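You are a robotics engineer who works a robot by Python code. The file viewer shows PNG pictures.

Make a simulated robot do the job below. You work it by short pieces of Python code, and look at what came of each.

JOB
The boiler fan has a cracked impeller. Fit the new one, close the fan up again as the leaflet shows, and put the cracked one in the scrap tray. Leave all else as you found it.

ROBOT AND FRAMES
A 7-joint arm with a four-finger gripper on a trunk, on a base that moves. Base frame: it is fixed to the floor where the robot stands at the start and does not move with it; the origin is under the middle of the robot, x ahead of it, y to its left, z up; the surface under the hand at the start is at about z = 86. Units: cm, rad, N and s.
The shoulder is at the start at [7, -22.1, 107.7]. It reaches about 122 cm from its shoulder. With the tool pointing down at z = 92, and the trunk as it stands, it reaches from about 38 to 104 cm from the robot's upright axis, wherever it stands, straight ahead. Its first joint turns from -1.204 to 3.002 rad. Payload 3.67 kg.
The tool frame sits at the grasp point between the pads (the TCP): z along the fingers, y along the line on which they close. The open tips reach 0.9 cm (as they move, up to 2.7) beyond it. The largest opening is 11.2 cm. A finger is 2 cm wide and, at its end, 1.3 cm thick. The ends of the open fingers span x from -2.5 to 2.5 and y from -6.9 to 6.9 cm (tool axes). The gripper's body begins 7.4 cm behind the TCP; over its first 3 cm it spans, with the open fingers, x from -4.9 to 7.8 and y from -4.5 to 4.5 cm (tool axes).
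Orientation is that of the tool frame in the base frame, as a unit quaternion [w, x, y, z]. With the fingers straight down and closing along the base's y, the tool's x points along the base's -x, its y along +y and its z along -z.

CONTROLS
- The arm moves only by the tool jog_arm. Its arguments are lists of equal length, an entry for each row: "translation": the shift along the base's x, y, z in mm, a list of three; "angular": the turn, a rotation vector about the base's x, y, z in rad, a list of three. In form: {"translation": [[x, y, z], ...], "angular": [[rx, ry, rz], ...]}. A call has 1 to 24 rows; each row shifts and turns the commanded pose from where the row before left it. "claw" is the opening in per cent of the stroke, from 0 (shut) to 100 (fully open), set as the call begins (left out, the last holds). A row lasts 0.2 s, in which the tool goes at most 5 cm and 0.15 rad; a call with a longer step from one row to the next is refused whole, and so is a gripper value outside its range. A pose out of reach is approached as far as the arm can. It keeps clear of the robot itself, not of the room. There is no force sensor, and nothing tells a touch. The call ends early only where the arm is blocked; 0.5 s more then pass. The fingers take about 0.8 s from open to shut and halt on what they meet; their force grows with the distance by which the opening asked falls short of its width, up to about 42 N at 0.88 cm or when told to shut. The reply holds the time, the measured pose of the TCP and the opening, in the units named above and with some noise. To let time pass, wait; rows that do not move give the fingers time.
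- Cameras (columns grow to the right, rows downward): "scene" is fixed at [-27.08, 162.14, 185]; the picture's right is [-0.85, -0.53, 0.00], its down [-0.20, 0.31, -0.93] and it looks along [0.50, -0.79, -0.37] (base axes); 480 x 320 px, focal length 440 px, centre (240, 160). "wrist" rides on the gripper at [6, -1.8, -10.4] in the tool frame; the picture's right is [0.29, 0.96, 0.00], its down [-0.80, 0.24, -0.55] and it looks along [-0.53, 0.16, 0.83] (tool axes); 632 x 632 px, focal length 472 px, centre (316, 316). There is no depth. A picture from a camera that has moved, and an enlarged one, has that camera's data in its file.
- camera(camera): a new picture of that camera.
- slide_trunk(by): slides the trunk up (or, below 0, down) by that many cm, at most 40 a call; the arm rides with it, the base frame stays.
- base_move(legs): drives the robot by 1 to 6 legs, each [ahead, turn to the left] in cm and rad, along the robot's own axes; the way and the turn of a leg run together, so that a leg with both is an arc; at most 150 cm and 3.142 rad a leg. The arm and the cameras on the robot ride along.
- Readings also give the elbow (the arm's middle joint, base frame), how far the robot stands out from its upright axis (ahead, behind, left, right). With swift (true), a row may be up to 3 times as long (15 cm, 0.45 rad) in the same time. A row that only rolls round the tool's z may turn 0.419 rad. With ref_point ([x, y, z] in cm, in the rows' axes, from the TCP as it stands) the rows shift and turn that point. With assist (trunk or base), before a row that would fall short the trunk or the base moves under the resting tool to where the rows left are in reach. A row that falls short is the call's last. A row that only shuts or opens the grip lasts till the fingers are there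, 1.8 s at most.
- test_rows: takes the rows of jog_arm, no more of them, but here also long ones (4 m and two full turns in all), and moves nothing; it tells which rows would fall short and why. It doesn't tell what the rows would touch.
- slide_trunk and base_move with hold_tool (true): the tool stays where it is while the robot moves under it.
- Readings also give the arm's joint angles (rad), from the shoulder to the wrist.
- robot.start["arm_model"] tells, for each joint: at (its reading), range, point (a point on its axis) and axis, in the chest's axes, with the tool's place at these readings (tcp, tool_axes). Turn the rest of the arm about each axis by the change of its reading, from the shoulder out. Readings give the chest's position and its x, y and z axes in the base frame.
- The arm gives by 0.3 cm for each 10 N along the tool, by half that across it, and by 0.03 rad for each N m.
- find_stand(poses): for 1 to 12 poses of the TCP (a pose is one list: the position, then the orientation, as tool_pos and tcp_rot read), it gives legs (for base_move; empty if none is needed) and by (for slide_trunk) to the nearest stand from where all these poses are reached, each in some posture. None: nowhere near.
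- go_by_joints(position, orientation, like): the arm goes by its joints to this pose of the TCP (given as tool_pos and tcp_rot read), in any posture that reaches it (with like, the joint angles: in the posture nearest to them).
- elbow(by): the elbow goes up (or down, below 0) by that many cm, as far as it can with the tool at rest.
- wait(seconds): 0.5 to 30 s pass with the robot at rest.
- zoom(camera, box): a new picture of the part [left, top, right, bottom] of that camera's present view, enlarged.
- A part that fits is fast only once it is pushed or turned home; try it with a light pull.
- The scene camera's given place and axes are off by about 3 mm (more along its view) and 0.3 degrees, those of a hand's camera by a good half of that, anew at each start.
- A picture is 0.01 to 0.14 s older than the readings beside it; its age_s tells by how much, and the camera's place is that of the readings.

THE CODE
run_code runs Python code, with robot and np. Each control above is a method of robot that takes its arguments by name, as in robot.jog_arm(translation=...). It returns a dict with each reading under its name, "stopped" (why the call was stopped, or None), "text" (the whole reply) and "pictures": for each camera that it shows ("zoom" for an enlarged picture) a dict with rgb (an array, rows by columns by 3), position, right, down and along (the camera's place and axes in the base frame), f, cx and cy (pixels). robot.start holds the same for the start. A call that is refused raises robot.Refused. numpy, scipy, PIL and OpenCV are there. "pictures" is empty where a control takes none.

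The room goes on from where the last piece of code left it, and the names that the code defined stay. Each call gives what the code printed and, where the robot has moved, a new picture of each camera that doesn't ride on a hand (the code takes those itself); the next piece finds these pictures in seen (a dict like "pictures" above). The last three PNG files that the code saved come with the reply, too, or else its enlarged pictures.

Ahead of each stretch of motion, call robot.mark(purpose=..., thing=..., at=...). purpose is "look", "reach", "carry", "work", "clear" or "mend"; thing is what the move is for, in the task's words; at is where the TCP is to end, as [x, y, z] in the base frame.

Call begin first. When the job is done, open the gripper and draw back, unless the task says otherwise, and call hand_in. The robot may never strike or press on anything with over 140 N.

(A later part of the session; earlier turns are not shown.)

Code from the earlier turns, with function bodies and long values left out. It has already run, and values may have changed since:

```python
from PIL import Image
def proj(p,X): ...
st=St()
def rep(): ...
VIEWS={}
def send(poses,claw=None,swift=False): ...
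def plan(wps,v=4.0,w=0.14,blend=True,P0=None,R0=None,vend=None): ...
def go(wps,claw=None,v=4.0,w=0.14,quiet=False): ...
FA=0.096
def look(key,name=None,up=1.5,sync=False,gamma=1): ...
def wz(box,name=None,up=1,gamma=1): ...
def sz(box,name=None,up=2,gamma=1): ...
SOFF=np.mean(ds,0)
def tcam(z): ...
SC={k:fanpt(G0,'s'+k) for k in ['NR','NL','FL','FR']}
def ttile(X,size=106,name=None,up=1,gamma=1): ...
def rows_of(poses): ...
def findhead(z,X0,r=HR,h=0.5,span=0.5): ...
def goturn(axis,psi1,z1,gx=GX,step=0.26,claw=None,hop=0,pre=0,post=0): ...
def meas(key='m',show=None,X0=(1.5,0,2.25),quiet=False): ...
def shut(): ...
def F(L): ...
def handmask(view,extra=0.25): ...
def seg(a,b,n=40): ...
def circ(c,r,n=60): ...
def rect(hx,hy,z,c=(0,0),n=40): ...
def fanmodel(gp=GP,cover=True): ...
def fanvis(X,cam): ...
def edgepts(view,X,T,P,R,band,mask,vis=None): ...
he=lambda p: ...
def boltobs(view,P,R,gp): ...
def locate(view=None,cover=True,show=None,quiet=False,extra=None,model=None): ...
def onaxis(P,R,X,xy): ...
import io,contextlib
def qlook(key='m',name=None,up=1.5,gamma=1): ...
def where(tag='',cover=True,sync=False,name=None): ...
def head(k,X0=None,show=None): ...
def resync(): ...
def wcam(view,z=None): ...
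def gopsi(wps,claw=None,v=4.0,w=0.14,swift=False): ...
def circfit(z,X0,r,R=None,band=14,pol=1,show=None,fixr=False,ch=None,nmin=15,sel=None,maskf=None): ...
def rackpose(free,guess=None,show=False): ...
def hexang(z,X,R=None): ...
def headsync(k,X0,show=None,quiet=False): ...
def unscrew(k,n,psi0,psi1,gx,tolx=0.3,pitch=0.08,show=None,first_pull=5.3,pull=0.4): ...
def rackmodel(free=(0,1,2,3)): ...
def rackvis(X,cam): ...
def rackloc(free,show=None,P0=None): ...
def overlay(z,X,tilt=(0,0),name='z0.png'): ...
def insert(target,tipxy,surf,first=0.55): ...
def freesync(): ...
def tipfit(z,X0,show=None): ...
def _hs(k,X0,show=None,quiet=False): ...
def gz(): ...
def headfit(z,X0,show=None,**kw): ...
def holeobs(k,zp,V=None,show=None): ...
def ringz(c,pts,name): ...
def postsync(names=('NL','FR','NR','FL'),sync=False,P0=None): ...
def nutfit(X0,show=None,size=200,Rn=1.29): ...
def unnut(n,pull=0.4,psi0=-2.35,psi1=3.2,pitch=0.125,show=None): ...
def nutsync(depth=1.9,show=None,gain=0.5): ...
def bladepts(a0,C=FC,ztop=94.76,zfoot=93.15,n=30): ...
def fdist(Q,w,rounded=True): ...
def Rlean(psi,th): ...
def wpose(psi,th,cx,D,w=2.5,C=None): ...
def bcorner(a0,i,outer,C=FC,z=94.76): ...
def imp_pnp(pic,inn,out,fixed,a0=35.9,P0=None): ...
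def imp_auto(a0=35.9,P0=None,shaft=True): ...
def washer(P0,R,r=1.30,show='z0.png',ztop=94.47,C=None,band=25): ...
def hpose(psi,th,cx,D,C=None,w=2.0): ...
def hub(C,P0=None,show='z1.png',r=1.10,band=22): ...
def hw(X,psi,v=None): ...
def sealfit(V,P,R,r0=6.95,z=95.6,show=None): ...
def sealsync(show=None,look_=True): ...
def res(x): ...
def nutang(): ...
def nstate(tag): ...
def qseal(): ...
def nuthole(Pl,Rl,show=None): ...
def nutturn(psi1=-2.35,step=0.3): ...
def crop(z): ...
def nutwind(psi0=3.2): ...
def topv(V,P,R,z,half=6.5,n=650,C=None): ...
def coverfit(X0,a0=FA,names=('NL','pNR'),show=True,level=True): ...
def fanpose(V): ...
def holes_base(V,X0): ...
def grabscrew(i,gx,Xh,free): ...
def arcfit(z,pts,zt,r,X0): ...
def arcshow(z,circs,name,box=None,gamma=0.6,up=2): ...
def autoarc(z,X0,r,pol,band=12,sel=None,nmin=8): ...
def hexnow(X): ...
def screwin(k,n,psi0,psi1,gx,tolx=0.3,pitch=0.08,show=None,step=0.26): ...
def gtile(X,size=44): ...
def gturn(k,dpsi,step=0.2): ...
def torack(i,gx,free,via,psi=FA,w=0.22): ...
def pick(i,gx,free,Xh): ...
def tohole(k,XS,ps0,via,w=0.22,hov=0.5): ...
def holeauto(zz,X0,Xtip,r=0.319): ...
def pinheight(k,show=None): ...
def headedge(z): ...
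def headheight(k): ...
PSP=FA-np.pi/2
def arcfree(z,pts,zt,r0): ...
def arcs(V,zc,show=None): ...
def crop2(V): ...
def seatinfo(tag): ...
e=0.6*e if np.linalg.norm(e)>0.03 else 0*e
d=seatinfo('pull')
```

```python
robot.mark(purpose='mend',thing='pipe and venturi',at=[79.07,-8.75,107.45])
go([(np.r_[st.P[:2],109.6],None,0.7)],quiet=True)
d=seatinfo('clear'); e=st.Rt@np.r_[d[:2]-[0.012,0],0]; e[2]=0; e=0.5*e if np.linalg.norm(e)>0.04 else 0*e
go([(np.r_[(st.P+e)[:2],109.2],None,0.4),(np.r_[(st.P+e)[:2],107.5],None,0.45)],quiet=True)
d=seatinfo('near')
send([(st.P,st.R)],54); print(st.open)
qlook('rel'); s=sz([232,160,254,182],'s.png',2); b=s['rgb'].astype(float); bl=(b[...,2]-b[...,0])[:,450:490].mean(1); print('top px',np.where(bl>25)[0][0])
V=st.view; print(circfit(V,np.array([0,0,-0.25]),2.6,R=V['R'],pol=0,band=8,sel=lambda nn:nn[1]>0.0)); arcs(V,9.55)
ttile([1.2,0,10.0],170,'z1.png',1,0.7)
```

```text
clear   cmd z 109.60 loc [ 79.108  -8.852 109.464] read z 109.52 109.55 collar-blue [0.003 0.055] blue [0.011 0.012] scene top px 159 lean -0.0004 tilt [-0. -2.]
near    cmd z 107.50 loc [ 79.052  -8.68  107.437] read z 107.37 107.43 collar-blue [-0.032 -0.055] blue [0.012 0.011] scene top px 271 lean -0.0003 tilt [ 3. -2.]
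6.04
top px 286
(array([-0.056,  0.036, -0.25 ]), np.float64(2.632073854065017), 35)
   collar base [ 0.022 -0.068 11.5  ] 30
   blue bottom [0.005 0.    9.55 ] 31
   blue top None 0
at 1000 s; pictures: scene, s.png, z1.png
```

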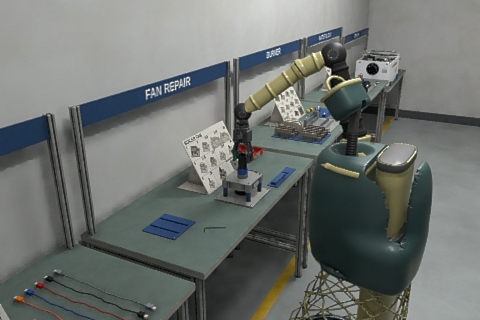

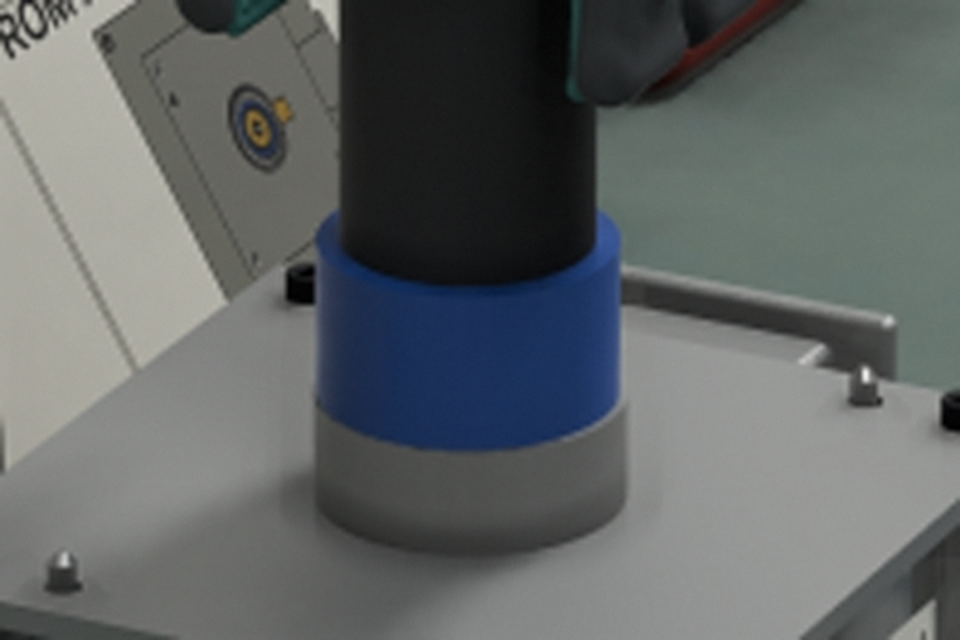

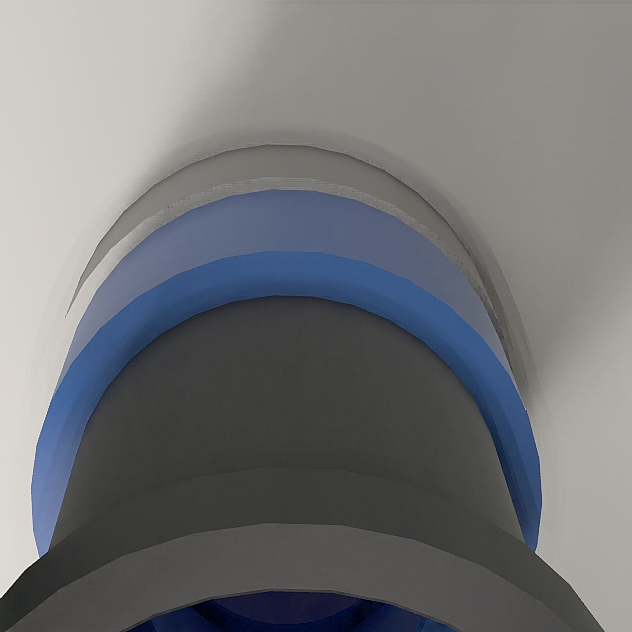

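```python
robot.mark(purpose='work',thing='pipe and venturi',at=[79.07,-8.75,110.6])
go([(np.r_[st.P[:2],111.4],None,1.5)],quiet=True)
qlook(); V=st.view; Xt,r_,n=circfit(V,np.array([0,0,3.65]),2.6,R=V['R'],pol=0,band=8,sel=lambda nn:nn[1]>-0.3); print(Xt,r_,n,st.Pt)
e=st.Rt@np.r_[Xt[:2],0]; e[2]=0; e=0.5*e if np.linalg.norm(e)<0.4 else 0*e
send([(st.P,st.R)]*2+plan([(np.r_[(st.P+e)[:2],110.7],None,0.5),(np.r_[(st.P+e)[:2],109.85],None,0.3)]),28.5); rep(); print(st.r['chest axes'][0])
qlook(name='w.png'); V=st.view; print(circfit(V,np.array([0,0,2.88]),2.6,R=V['R'],pol=0,band=8,sel=lambda nn:nn[1]>0.3)); arcs(V,12.68)
s=sz([228,148,258,182],'s.png',2)
```

```text
[0.001 0.066 3.65 ] 2.5801488590214343 53 [ 78.885  -8.716 111.526]
t 1003.6 P [ 79.04  -8.68 110.83] err [0.064 0.04  0.98 ] rot err [ 0.002 -0.004 -0.004] open 3.23 q [ 2.873  0.126  0.389  1.974 -0.26  -0.976  1.969] stopped None
[1.0, -0.0071, 0.001]
(array([0.097, 0.018, 2.88 ]), np.float64(2.64857337837109), 19)
   collar base [ 0.042 -0.09  14.63 ] 31
   blue bottom [ 0.023 -0.021 12.68 ] 29
   blue top None 0
at 1004 s; pictures: scene, w.png, s.png
```

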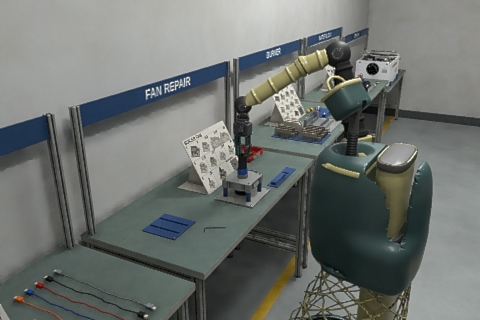

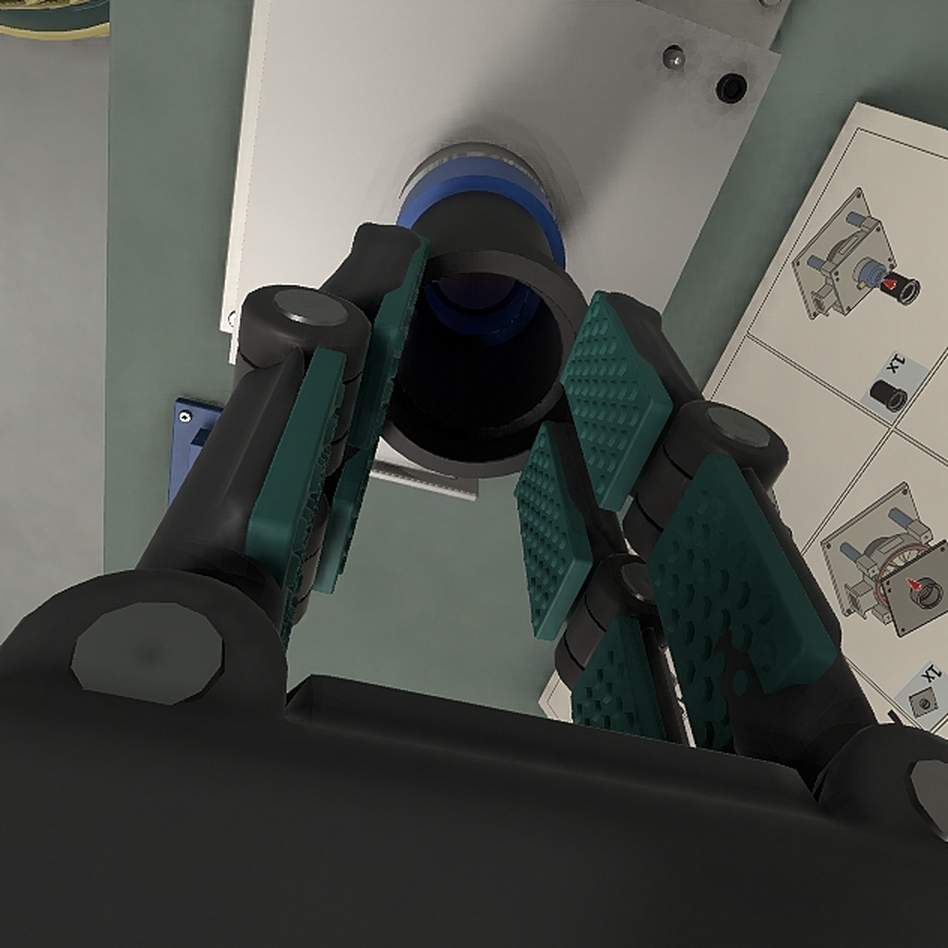

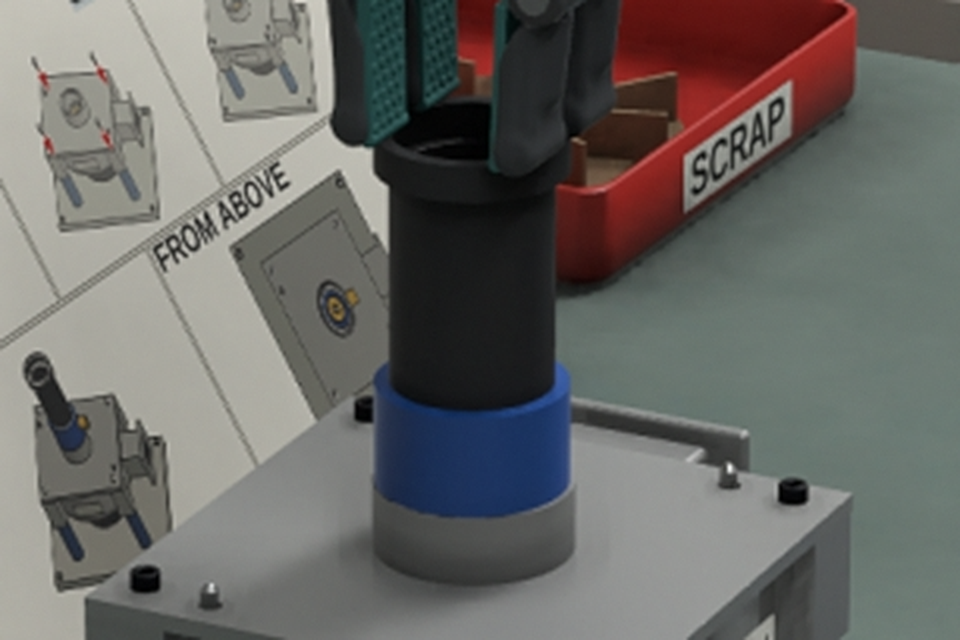

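```python
robot.mark(purpose='clear',thing='boiler fan',at=[66,-14,116])
P0=st.P.copy(); send(plan([(np.r_[P0[:2],112.6],st.R,1.2)]))
gopsi([(np.array([77.5,-9.5,115.0]),PSP+0.25,3.0),(np.array([66.,-14.,116.]),0.0,3.5)],claw=100); rep()
look('end','w.png',1.5)
V=VIEWS['end']; u,v=proj(V,np.array([79.07,-8.75,98.0])); wz([u-125,v-135,u+125,v+115],'z0.png',1.6,0.8)
sz([215,140,305,215],'s.png',2.5)
```

```text
t 1007.8 P [ 65.9  -13.85 116.01] err [-0.1   0.15  0.01] rot err [ 0.004 -0.006  0.   ] open 11.25 q [ 2.691  0.77   1.009  2.206 -0.792 -1.422  1.141] stopped None
true [ 65.885 -13.99  115.862] off cmd [-0.115  0.01  -0.138] [ 3.2 -4.3 -0.5] mrad
at 1008 s; pictures: scene, w.png, z0.png, s.png
```

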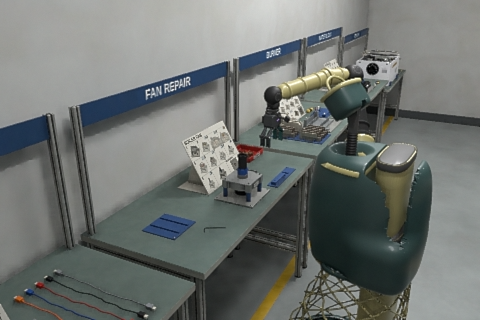

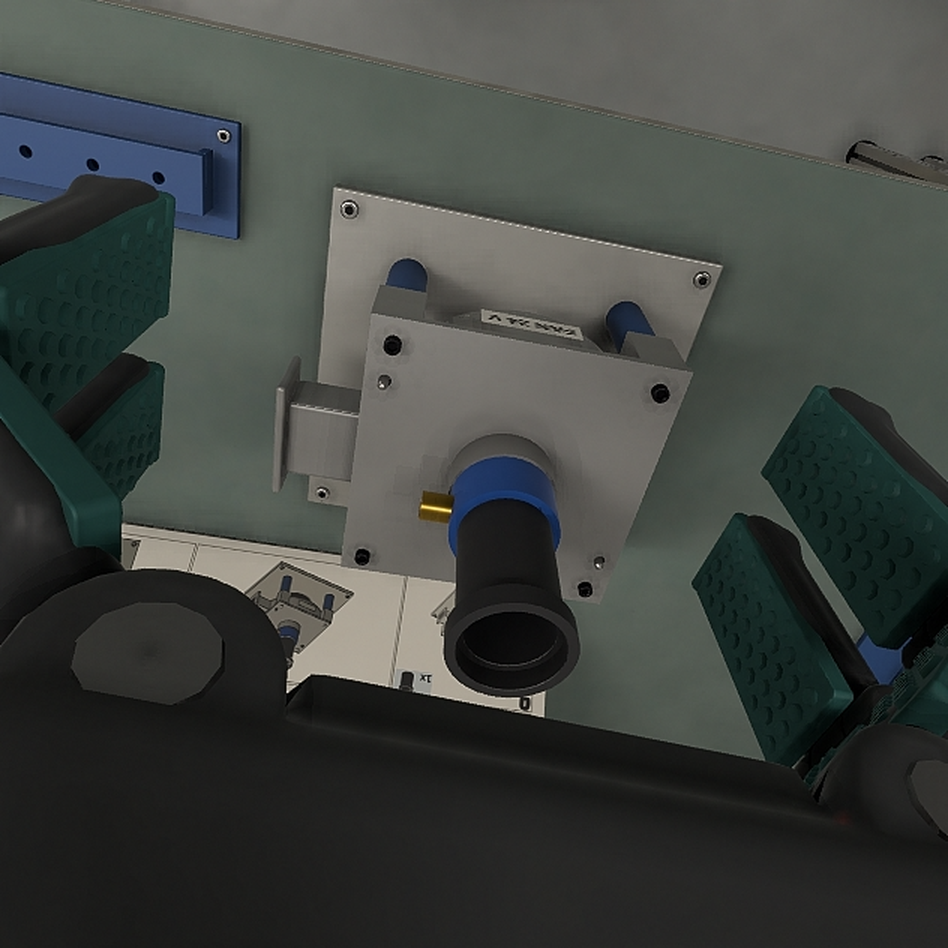

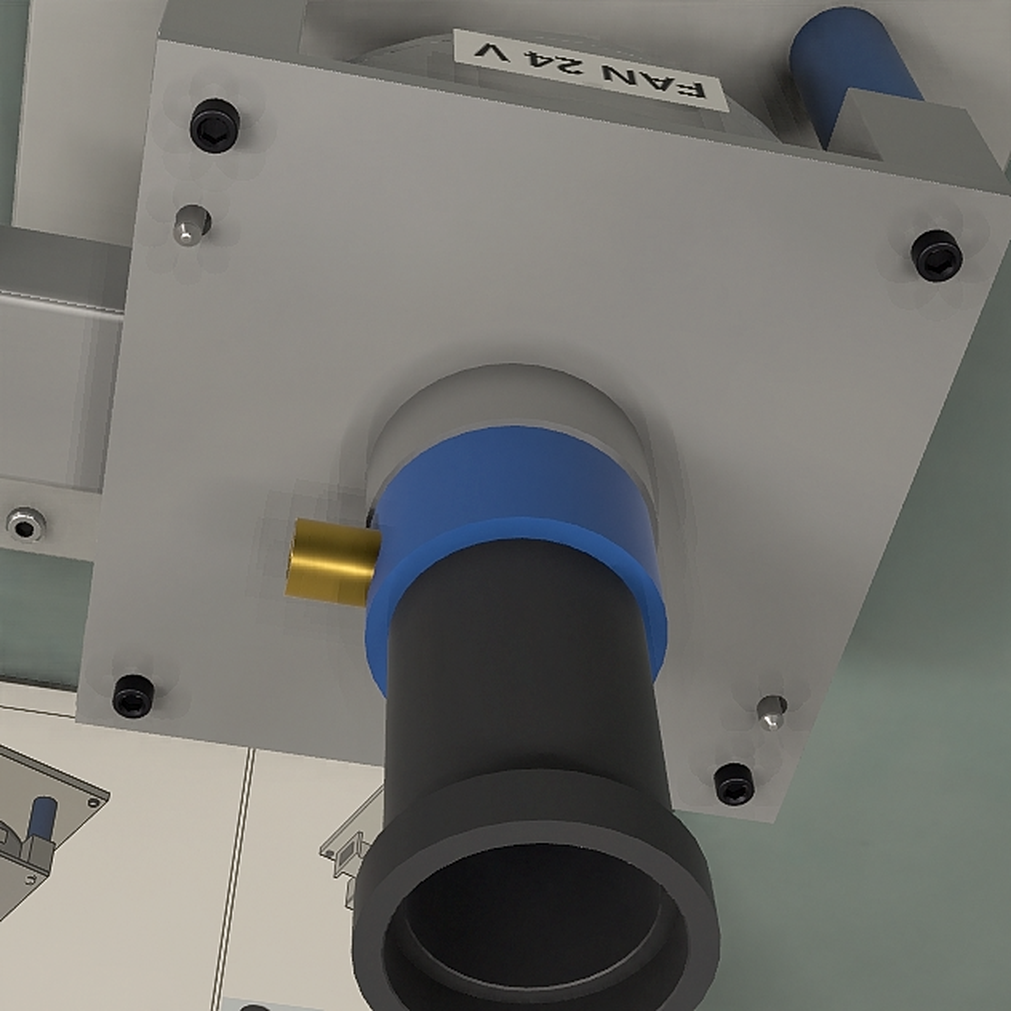

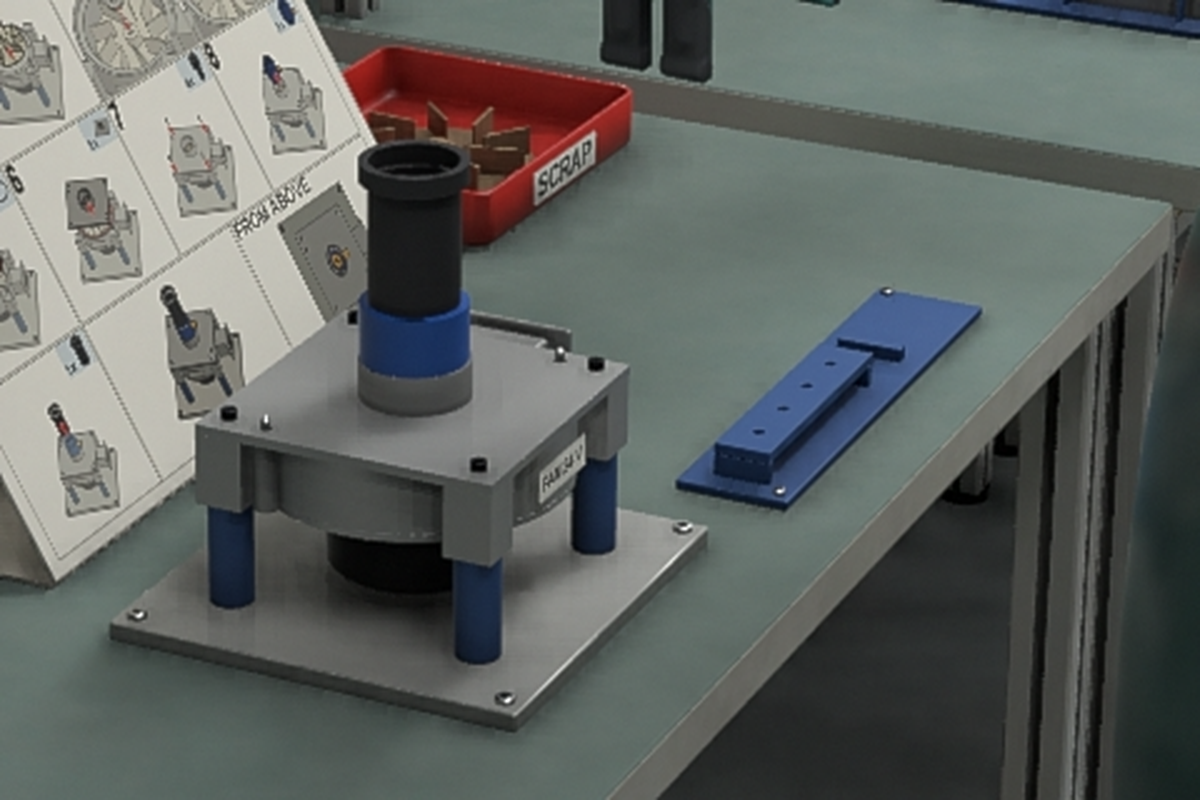

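```python
with contextlib.redirect_stdout(io.StringIO()): where('end')
V=st.view; tiles=[]
for k_ in ('NR','NL','FR','FL'):
    X=(np.r_[SC[k_][:2],96.25]-st.Pl)@st.Rl; z=ttile(X,30); tiles.append(np.array(Image.fromarray((255*(z['rgb']/255.)**0.6).astype(np.uint8)).resize((320,320),Image.LANCZOS)))
t2=[]
for k_ in ('NR','NL','FR','FL'):
    sc=dict(robot.start['pictures']['scene']); sc['position']=np.array(sc['position'])+SOFF; u,v=proj(sc,np.r_[SC[k_][:2],96.25]); z=sz([u-6,v-4,u+6,v+4]); t2.append(np.array(Image.fromarray(z['rgb']).resize((320,213),Image.LANCZOS)))
Image.fromarray(np.vstack([np.hstack(tiles),np.hstack(t2)])).save('z0.png')
A=topv(V,st.Pl,st.Rl,99.5,half=6,n=600); rgb=A.astype(float); m=(rgb[...,0]>60)&(rgb[...,0]-rgb[...,2]>0.45*rgb[...,0])
yy,xx=np.nonzero(m); cx,cy=(300-yy.mean())*0.02,(300-xx.mean())*0.02; print('nozzle at',cx,cy,'direction',np.degrees(np.arctan2(cy,cx)),'outlet direction',np.degrees(FA)-90)
now=robot.camera(camera='scene')['pictures']['scene']['rgb']; old=robot.start['pictures']['scene']['rgb']
Image.fromarray(np.vstack([np.array(Image.fromarray(x[110:260,100:330]).resize((1035,675),Image.LANCZOS)) for x in (old,now)])).save('s.png')
```

```text
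nozzle at 0.2704605263157896 -3.330662006578947 direction -85.3575835053849 outlet direction -84.49960516674409
at 1008 s; pictures: z0.png, s.png
```

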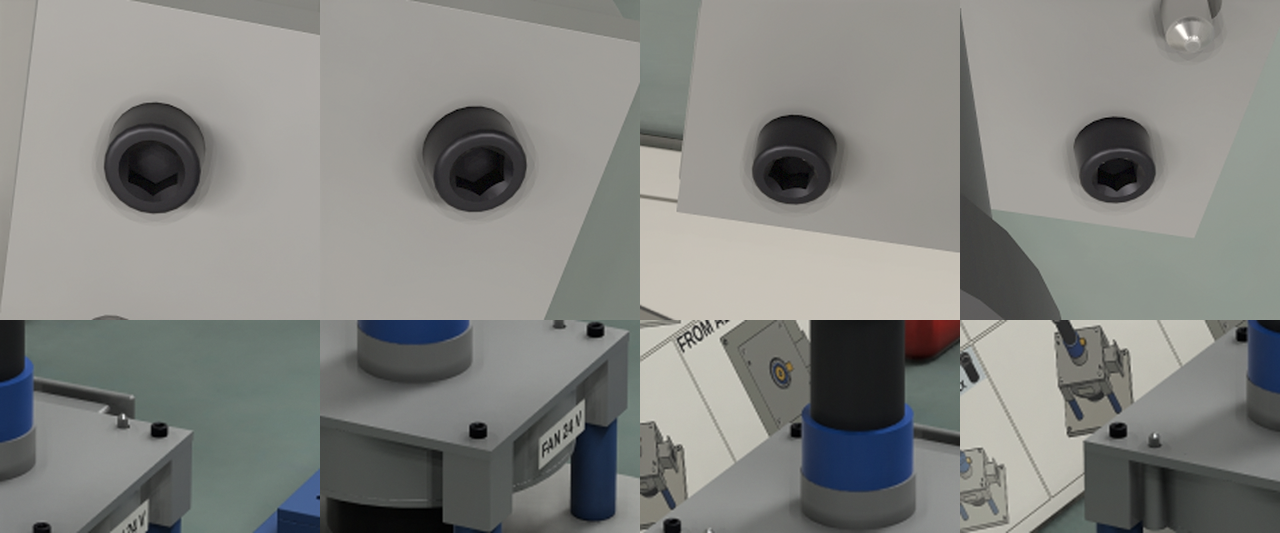

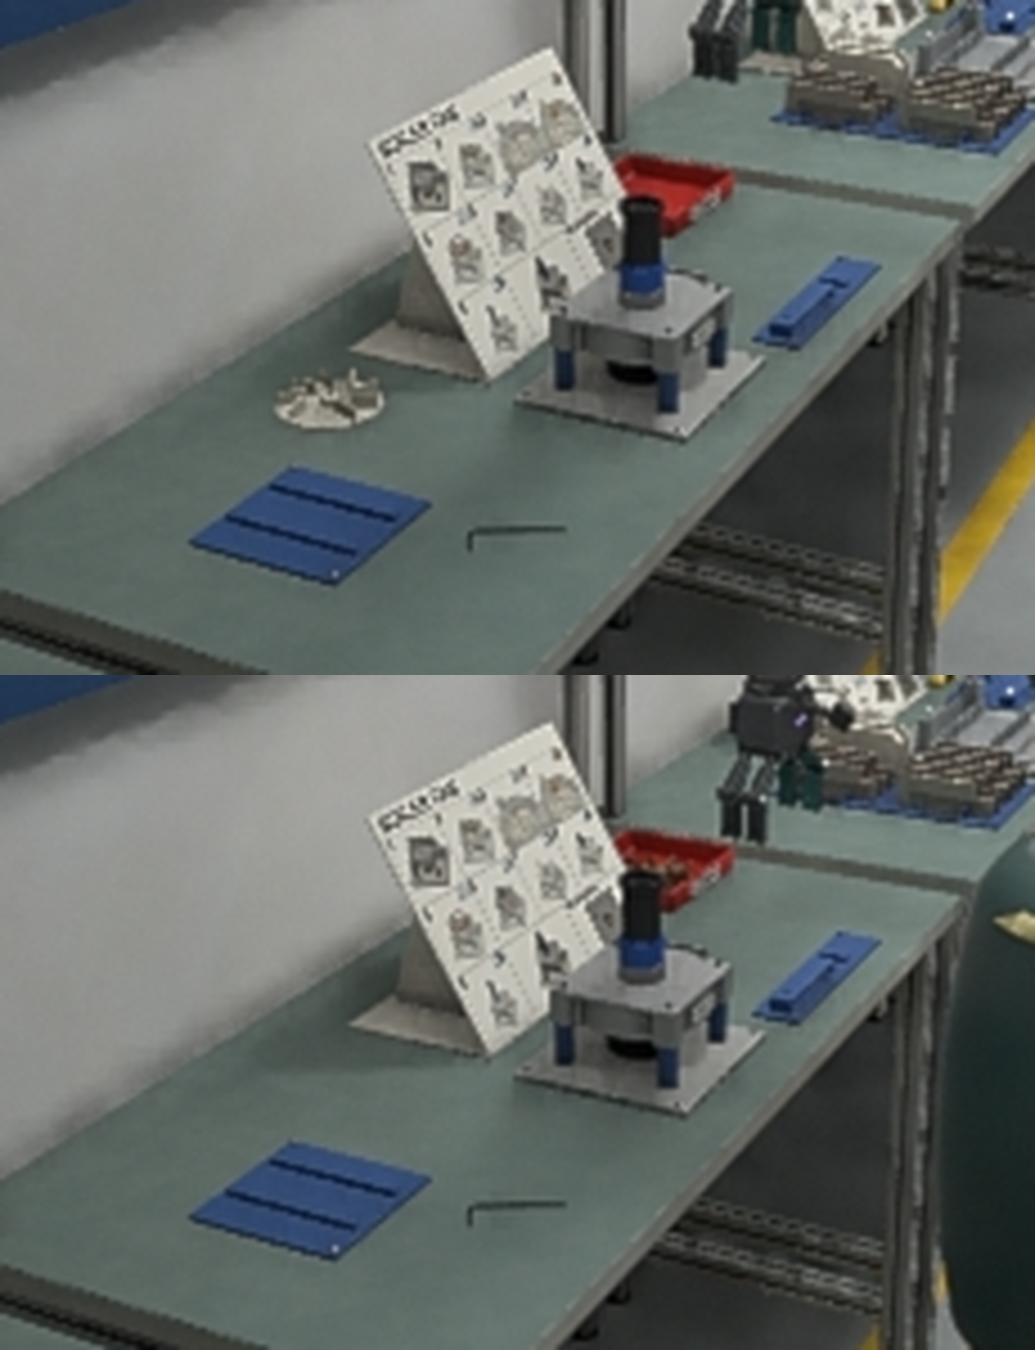

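Request:
hand_in()

```text
Handed in.
```

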